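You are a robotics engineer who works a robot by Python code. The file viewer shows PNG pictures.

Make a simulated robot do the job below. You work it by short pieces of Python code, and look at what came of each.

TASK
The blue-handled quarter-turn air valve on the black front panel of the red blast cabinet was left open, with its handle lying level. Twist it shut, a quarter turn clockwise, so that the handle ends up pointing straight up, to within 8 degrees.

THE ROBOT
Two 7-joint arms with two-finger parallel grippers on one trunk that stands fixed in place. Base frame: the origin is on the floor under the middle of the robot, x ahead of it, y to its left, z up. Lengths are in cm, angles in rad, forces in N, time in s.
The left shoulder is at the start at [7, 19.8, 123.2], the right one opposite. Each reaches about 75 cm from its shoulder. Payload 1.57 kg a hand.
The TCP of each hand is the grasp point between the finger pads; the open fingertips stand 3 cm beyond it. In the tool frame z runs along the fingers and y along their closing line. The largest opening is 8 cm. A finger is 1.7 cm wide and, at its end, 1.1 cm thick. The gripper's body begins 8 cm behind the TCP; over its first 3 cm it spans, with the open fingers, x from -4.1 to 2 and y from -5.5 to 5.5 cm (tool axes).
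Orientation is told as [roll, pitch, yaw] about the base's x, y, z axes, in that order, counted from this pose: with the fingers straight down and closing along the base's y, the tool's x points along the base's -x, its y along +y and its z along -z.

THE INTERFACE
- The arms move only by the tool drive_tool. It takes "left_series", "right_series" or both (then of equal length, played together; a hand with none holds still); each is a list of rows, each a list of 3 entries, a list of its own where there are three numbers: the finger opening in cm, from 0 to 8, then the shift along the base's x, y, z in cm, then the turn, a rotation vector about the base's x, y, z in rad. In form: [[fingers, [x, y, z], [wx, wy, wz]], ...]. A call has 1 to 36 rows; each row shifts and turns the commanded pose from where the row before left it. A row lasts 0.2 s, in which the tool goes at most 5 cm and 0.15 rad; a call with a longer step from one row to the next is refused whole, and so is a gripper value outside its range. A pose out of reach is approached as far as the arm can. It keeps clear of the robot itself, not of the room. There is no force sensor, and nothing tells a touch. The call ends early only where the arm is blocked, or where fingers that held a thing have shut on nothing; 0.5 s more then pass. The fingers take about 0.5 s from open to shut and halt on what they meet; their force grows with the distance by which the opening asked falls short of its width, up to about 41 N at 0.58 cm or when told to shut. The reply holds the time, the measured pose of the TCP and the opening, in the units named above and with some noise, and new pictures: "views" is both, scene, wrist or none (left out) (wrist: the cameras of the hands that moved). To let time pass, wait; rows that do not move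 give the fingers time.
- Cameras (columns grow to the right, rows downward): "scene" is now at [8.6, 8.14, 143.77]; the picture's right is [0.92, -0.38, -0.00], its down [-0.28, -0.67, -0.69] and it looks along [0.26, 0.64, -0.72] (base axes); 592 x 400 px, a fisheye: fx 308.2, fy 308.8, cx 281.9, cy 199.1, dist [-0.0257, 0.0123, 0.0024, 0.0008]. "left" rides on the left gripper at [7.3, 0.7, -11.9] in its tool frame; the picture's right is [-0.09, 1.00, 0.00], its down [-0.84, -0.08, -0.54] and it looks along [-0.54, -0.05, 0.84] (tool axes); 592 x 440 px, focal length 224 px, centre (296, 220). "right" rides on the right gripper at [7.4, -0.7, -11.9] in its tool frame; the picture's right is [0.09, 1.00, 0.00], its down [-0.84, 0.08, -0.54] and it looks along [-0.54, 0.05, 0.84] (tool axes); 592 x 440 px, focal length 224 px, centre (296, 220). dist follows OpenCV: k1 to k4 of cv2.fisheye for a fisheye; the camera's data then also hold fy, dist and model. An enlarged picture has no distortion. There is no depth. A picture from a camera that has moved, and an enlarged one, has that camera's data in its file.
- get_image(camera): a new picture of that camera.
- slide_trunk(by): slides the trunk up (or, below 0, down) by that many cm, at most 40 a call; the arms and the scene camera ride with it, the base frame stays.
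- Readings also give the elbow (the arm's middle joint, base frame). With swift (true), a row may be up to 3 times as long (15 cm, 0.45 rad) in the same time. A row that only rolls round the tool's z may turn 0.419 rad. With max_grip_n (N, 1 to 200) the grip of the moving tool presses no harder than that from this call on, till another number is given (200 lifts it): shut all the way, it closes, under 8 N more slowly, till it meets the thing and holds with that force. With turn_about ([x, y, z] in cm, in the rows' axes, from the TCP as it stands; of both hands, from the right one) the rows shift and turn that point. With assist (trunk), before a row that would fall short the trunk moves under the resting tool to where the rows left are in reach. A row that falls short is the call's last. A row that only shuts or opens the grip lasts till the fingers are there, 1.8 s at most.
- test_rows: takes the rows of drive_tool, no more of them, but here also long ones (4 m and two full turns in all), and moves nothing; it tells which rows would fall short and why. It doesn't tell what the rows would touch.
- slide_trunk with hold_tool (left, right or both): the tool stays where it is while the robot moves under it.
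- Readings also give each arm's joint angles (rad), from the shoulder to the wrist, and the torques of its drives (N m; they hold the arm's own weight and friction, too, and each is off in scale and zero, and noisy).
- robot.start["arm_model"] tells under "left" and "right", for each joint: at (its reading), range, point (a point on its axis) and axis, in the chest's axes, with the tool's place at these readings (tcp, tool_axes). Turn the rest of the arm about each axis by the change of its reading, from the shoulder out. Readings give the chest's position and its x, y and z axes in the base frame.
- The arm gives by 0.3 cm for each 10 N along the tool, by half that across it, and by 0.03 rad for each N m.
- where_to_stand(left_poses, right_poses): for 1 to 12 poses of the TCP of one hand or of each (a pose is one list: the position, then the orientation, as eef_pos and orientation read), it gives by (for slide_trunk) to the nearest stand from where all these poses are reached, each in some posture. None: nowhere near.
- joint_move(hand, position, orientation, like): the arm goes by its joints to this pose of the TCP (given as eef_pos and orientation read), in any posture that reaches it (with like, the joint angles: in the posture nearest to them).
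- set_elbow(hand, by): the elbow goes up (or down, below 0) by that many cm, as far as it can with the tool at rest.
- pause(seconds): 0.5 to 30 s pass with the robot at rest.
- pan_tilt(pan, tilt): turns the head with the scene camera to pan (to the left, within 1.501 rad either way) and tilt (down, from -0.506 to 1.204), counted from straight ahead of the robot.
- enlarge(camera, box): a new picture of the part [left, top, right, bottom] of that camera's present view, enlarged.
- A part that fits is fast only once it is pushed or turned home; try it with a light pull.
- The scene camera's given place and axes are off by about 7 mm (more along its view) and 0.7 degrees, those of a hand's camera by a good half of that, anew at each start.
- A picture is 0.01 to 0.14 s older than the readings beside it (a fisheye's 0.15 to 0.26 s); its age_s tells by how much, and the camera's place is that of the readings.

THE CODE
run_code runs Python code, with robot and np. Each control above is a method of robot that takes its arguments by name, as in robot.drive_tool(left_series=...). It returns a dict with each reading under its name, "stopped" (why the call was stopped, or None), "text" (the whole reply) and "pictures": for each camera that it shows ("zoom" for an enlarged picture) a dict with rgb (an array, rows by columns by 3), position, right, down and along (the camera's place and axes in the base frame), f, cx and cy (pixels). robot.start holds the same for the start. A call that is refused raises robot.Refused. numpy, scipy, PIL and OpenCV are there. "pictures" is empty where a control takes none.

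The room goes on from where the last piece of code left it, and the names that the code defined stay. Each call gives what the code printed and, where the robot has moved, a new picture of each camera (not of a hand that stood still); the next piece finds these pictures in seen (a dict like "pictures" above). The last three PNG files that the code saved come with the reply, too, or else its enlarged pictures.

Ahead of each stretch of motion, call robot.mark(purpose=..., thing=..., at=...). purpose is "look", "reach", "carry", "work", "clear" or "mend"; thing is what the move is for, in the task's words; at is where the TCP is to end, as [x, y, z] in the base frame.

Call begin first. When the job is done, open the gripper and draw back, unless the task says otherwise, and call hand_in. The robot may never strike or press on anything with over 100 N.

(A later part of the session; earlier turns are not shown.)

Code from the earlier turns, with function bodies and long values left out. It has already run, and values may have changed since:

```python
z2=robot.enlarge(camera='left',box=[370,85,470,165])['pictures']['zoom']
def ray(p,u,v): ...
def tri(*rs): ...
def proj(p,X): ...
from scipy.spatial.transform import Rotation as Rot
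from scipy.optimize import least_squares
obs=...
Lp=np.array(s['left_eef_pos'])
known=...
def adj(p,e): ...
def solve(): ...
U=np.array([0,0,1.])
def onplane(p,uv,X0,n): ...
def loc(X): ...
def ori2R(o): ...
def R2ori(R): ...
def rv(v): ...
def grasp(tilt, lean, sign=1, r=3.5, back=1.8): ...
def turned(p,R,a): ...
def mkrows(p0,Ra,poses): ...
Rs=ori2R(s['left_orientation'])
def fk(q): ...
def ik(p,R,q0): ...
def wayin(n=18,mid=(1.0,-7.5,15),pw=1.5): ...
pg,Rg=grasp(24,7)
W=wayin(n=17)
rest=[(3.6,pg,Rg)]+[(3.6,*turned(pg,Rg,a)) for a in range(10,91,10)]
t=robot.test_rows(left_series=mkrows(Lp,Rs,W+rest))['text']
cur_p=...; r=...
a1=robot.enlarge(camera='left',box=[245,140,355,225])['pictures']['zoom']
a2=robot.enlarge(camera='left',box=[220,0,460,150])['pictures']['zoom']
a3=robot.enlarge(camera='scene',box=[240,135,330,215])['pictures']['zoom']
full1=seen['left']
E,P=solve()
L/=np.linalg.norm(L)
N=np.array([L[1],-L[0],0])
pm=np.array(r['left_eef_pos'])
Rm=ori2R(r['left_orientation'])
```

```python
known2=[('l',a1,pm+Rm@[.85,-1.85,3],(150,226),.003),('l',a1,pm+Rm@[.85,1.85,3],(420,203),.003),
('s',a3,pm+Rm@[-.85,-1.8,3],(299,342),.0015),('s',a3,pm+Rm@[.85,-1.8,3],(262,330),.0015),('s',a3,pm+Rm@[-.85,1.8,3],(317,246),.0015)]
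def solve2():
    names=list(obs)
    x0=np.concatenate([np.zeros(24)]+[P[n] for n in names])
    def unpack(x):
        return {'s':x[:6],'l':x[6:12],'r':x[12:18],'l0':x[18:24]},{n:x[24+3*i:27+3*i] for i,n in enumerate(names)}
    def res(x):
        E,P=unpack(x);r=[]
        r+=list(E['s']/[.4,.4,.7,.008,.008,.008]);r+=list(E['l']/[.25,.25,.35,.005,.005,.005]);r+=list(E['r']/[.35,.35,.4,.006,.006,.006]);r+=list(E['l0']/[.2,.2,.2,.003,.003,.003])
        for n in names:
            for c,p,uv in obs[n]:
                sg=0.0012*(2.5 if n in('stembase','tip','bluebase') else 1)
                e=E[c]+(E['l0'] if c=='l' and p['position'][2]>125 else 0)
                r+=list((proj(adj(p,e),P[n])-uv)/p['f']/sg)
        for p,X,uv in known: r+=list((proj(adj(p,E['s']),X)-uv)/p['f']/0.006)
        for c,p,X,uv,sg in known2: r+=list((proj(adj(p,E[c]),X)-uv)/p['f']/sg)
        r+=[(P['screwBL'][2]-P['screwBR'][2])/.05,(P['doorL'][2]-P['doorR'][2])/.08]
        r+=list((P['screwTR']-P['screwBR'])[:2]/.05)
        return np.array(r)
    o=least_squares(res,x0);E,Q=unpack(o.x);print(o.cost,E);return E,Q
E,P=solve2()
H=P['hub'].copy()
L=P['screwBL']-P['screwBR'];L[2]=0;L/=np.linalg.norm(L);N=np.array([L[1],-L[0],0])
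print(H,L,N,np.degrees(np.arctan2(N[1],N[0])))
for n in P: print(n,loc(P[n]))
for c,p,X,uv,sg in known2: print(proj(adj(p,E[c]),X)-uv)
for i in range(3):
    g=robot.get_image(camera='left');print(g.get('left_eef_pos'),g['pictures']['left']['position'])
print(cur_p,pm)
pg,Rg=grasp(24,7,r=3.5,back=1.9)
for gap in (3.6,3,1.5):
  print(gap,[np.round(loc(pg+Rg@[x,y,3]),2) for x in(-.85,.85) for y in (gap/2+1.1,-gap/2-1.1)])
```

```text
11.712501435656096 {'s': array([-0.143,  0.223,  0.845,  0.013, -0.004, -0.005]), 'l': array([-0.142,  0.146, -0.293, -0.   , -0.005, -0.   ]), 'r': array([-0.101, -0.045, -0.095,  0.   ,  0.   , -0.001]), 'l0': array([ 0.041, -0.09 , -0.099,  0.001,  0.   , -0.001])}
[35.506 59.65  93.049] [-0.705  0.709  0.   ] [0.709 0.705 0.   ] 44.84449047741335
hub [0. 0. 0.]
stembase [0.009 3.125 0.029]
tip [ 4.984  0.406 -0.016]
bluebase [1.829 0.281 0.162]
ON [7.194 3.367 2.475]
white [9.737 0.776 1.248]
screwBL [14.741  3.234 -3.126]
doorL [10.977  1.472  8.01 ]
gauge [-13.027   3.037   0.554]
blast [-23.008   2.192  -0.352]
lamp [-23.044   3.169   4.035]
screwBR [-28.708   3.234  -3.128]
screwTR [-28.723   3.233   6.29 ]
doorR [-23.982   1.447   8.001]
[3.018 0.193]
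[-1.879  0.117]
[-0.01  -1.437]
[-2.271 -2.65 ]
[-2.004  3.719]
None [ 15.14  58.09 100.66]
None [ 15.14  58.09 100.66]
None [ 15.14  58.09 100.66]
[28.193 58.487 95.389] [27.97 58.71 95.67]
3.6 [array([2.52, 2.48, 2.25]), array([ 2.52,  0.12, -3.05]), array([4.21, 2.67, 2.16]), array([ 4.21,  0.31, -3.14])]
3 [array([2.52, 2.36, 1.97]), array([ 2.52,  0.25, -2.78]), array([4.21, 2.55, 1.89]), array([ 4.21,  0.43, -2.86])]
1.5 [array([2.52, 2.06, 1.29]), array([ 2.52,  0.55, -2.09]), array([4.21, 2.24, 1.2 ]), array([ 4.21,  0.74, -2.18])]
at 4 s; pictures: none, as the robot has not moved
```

```python
pg,Rg=grasp(24,7,r=3.5,back=1.95)
w=Rot.from_matrix(Rg@Rm.T).as_rotvec()
us=[.25,.55,.8,.94,1]
poses=[(max(3.0,3.6-1.2*u),pm+(pg-pm)*u,rv(w*u)@Rm) for u in us]
robot.mark(purpose='reach',thing='blue handle of the air valve',at=[float(v) for v in pg])
r=robot.drive_tool(left_series=mkrows(pm,Rm,poses),views='both');print(r['text']);print(pg,R2ori(Rg))
pm2=np.array(r['left_eef_pos']);Rm2=ori2R(r['left_orientation'])
b1=robot.enlarge(camera='left',box=[235,140,365,260])['pictures']['zoom']
b3=robot.enlarge(camera='scene',box=[250,135,330,205])['pictures']['zoom']
for n in ('hub','tip','stembase','ON'): print(n,proj(adj(b1,E['l']),P[n]),proj(adj(b3,E['s']),P[n]))
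print('handle in tool',Rm2.T@(H+.4*N+3.5*L-pm2))
```

```text
clock: 5.7
left_eef_pos: [32.02, 61.32, 93.81]
left_orientation: [1.152, -0.05, -0.895]
left_finger_gap: 3.03
left_joint angles: [1.916, 2.295, -2.484, 1.634, -1.108, -0.264, 0.939]
left_joint torques: [-1.41, -4.02, 5.7, 2.38, 0.36, -0.71, -0.01]
left_elbow: [-6.57, 39.85, 115.98]
right_eef_pos: [44.18, 2.12, 120.32]
right_orientation: [-0.002, 0.002, 0.0]
right_finger_gap: 8.01
right_joint angles: [1.932, 0.23, -1.382, 1.504, 1.916, -1.852, 1.358]
right_joint torques: [11.85, 0.68, 5.89, -1.94, -0.22, -0.13, 0.03]
right_elbow: [30.24, -23.13, 132.68]
left joints allow a turn about the tool's z of: [4.538, -3.142]
trunk travel left (down, up): [-80.6, 13.4]
chest position: [0.2, 0.06, 123.29]
chest axes: [[1.0, 0.0, -0.0015], [0.0, 1.0, -0.0016], [0.0015, 0.0016, 1.0]]
head pan, tilt: [1.176, 0.808]
[31.9   61.335 93.836] [ 1.155 -0.05  -0.9  ]
hub [293.601 357.6  ] [400.455 330.952]
tip [278.802 142.134] [270.812 287.894]
stembase [345.439 270.925] [430.52  276.534]
ON [464.181 -33.615] [245.591 168.466]
handle in tool [ 0.077 -0.002  1.861]
at 6 s; pictures: scene, left, 033_zoom.png, 034_zoom.png
```

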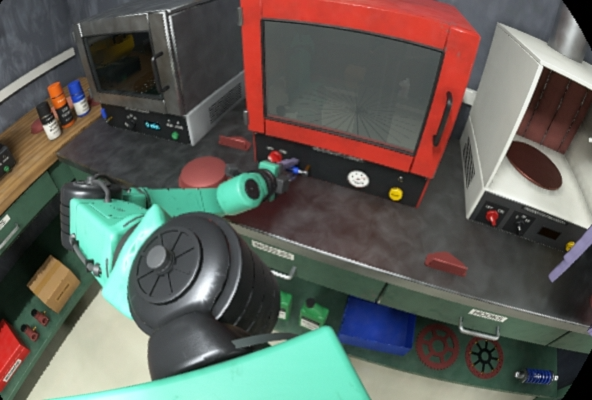

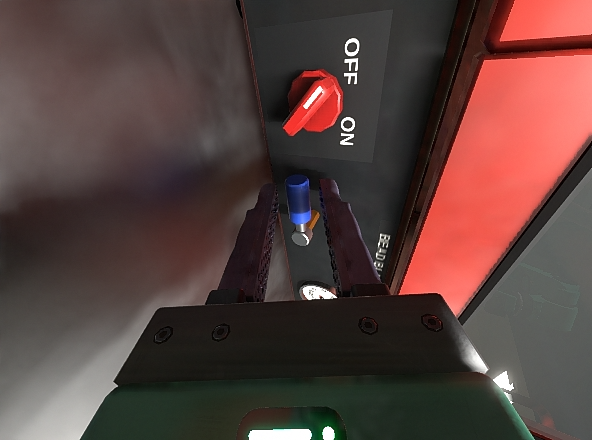

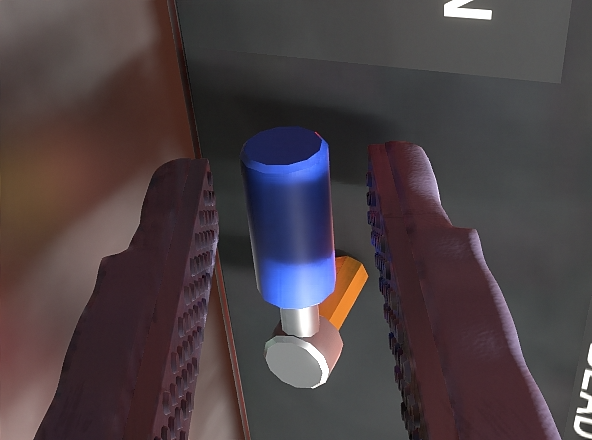

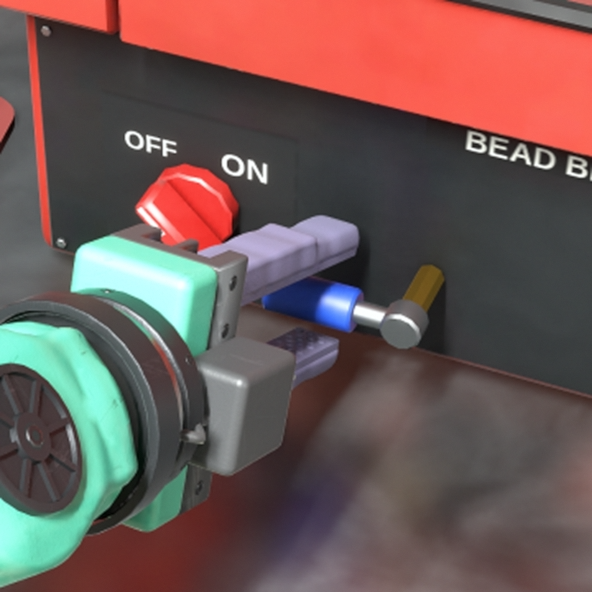

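```python
angs=np.cumsum([3,5.5,7.3,7.3,7.3,7.3,7.3,7.3,7.3,7.3,7.3,7.3,5.5,3]);print(angs[-1])
turn=[(0,*turned(pm2,Rm2,a)) for a in angs]
rows=mkrows(pm2,Rm2,turn)
t=robot.test_rows(left_series=rows)['text'];print(t)
if 'every row' in t:
    robot.mark(purpose='reach',thing='blue handle of the air valve',at=[float(v) for v in pm2])
    r=robot.drive_tool(left_series=[[0,[0,0,0],[0,0,0]]],max_grip_n=35)
    print(r['left_finger_gap'],r['left_eef_pos'],r['left_orientation'],r['left_joint torques'],r['stopped'])
    if 1.1<r['left_finger_gap']<1.8 and not r['stopped']:
        robot.mark(purpose='work',thing='blue-handled air valve',at=[float(v) for v in turn[-1][1]])
        r=robot.drive_tool(left_series=rows,views='both');print(r['text']);print(turn[-1][1],R2ori(turn[-1][2]))
        c1=robot.enlarge(camera='left',box=[235,140,365,260])['pictures']['zoom']
        c3=robot.enlarge(camera='scene',box=[260,130,340,200])['pictures']['zoom']
        for X in (H,H+.4*N+4.98*U): print(proj(adj(c1,E['l']),X),proj(adj(c3,E['s']),X))
```

```text
89.99999999999999
every row is in reach
1.53 [32.0, 61.36, 93.78] [1.158, -0.046, -0.896] [-0.41, -4.05, 5.33, 2.7, 0.21, -0.32, -0.05] None
clock: 10.1
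left_eef_pos: [35.08, 58.25, 96.72]
left_orientation: [-0.028, 1.453, -1.97]
left_finger_gap: 1.53
left_joint angles: [1.119, 1.555, -2.171, 1.822, -0.248, -1.545, -0.571]
left_joint torques: [1.79, 2.92, 2.4, 1.72, 0.09, -0.09, -0.03]
left_elbow: [8.56, 44.99, 120.57]
right_eef_pos: [44.22, 2.13, 120.28]
right_orientation: [-0.002, 0.002, 0.0]
right_finger_gap: 8.01
right_joint angles: [1.93, 0.23, -1.382, 1.508, 1.916, -1.85, 1.36]
right_joint torques: [11.64, 0.13, 5.69, -2.05, -0.23, -0.11, 0.0]
right_elbow: [30.29, -22.88, 132.68]
left joints allow a turn about the tool's z of: [2.443, -3.491]
trunk travel left (down, up): [-80.6, 13.4]
chest position: [0.25, 0.16, 123.33]
chest axes: [[1.0, 0.0, -0.002], [-0.0001, 1.0, -0.0015], [0.002, 0.0015, 1.0]]
head pan, tilt: [1.176, 0.808]
[35.125 58.198 96.691] [ 0.017  1.453 -1.92 ]
[297.633 359.511] [324.693 370.061]
[282.529 146.864] [336.749 248.214]
at 10 s; pictures: scene, left, 039_zoom.png, 040_zoom.png
```

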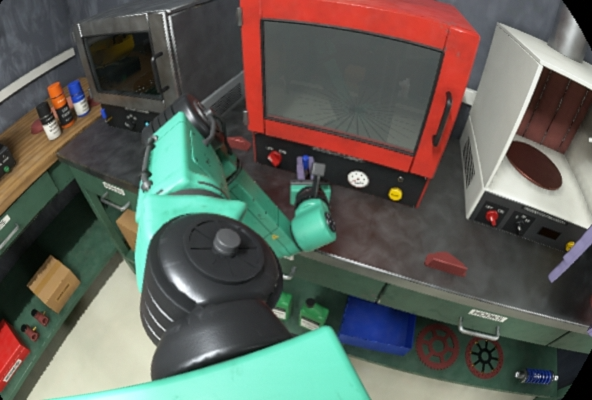

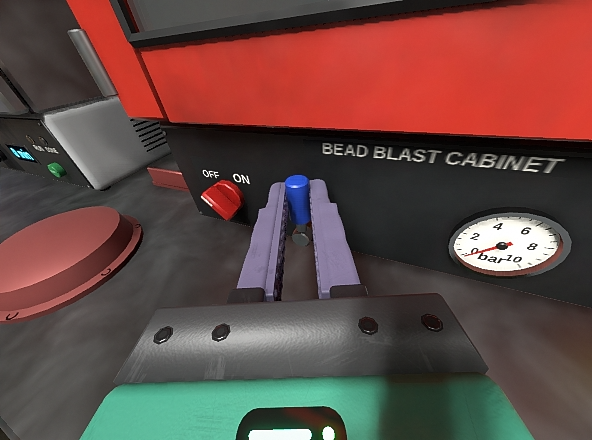

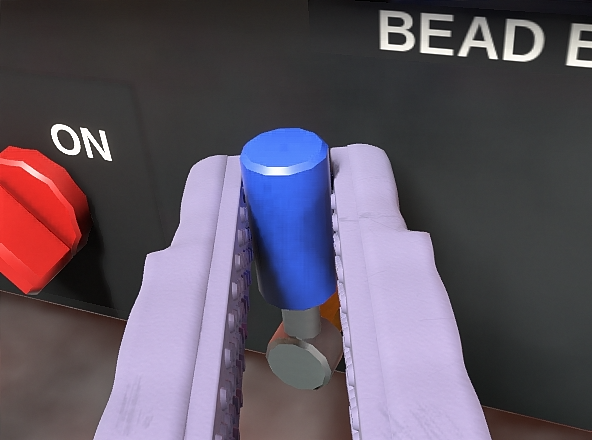

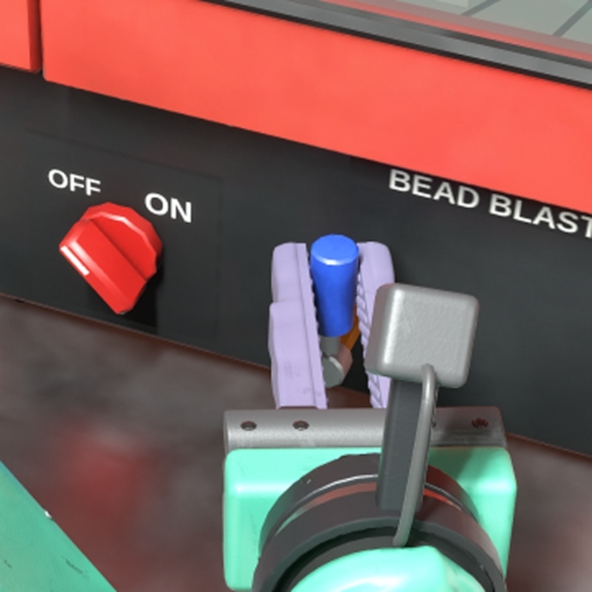

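```python
pm3=np.array(r['left_eef_pos']);Rm3=ori2R(r['left_orientation']);zt=Rm3[:,2]
back=[(3.2,pm3,Rm3),(3.2,pm3-1.2*zt,Rm3),(3.8,pm3-3.4*zt+.2*U,Rm3),(5.5,pm3-5.8*zt+1.0*U+.6*L,Rm3),(7,pm3-7.8*zt+2.1*U+1.5*L,Rm3),(8,pm3-9*zt+3*U+2.2*L,Rm3),(8,pm3-9.5*zt+3.4*U+2.5*L,Rm3)]
rows=mkrows(pm3,Rm3,back)
t=robot.test_rows(left_series=rows)['text'];print(t,loc(back[-1][1]))
if 'every row' in t:
    robot.mark(purpose='clear',thing='blue-handled air valve',at=[float(v) for v in back[-1][1]])
    r=robot.drive_tool(left_series=rows,views='both');print(r['text'])
    d1=robot.enlarge(camera='left',box=[230,110,470,270])['pictures']['zoom']
    d3=robot.enlarge(camera='scene',box=[260,130,380,200])['pictures']['zoom']
    for X in (H,H+.4*N+4.98*U): print(proj(adj(d1,E['l']),X),proj(adj(d3,E['s']),X))
```

```text
every row is in reach [-2.014 -9.914  8.187]
clock: 12.7
left_eef_pos: [29.86, 51.09, 101.23]
left_orientation: [-0.031, 1.444, -1.973]
left_finger_gap: 8.01
left_joint angles: [1.063, 1.737, -2.157, 2.243, -0.365, -1.789, -0.66]
left_joint torques: [1.87, 4.62, 3.63, 2.4, -0.86, -0.73, 0.05]
left_elbow: [4.53, 44.84, 122.83]
right_eef_pos: [44.23, 2.14, 120.27]
right_orientation: [-0.002, 0.002, 0.0]
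right_finger_gap: 8.01
right_joint angles: [1.93, 0.229, -1.382, 1.506, 1.916, -1.85, 1.36]
right_joint torques: [11.94, 0.87, 5.82, -1.72, -0.24, -0.11, 0.04]
right_elbow: [30.29, -22.88, 132.68]
left joints allow a turn about the tool's z of: [2.269, -3.665]
trunk travel left (down, up): [-80.6, 13.4]
chest position: [0.24, 0.14, 123.33]
chest axes: [[1.0, 0.0, -0.0019], [0.0, 1.0, -0.0014], [0.0019, 0.0014, 1.0]]
head pan, tilt: [1.176, 0.808]
[220.2   280.412] [211.472 348.701]
[219.644 185.861] [219.368 268.891]
at 13 s; pictures: scene, left, 044_zoom.png, 045_zoom.png
```

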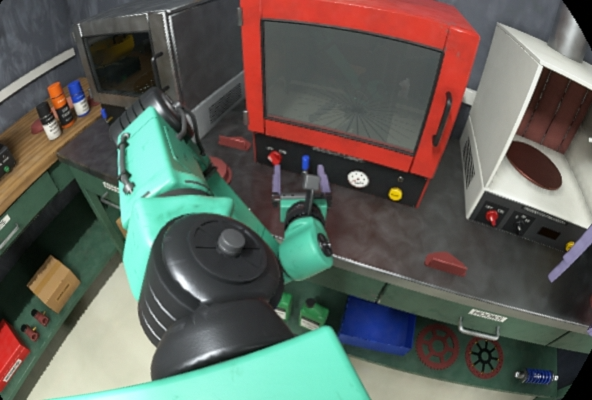

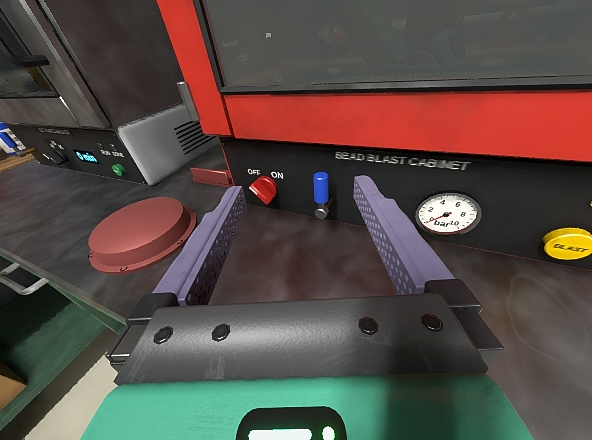

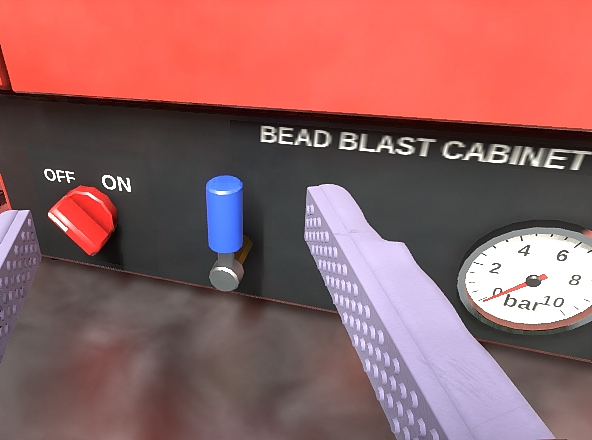

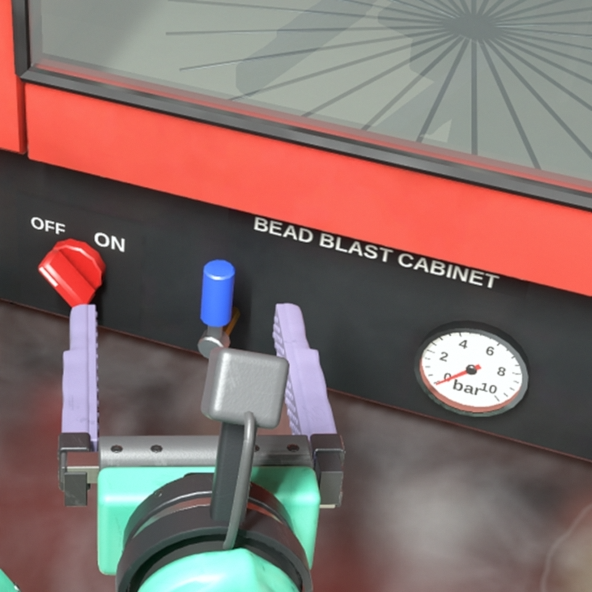

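```python
for p,c,h,tp in [(d1,'l',(224,279),(224,183)),(d3,'s',(211,348),(219,268))]:
    q=adj(p,E[c]);d=loc(onplane(q,tp,H+.4*N,N))-loc(onplane(q,h,H,N))
    print(c,d,'deg from upright',np.degrees(np.arctan2(d[0],d[2])))
```

```text
l [-0.005  0.4    5.014] deg from upright -0.061985403264741
s [-0.006  0.4    4.991] deg from upright -0.06851992251259267
at 13 s; pictures: none, as the robot has not moved
```

Request:
hand_in()

```text
Handed in.
```

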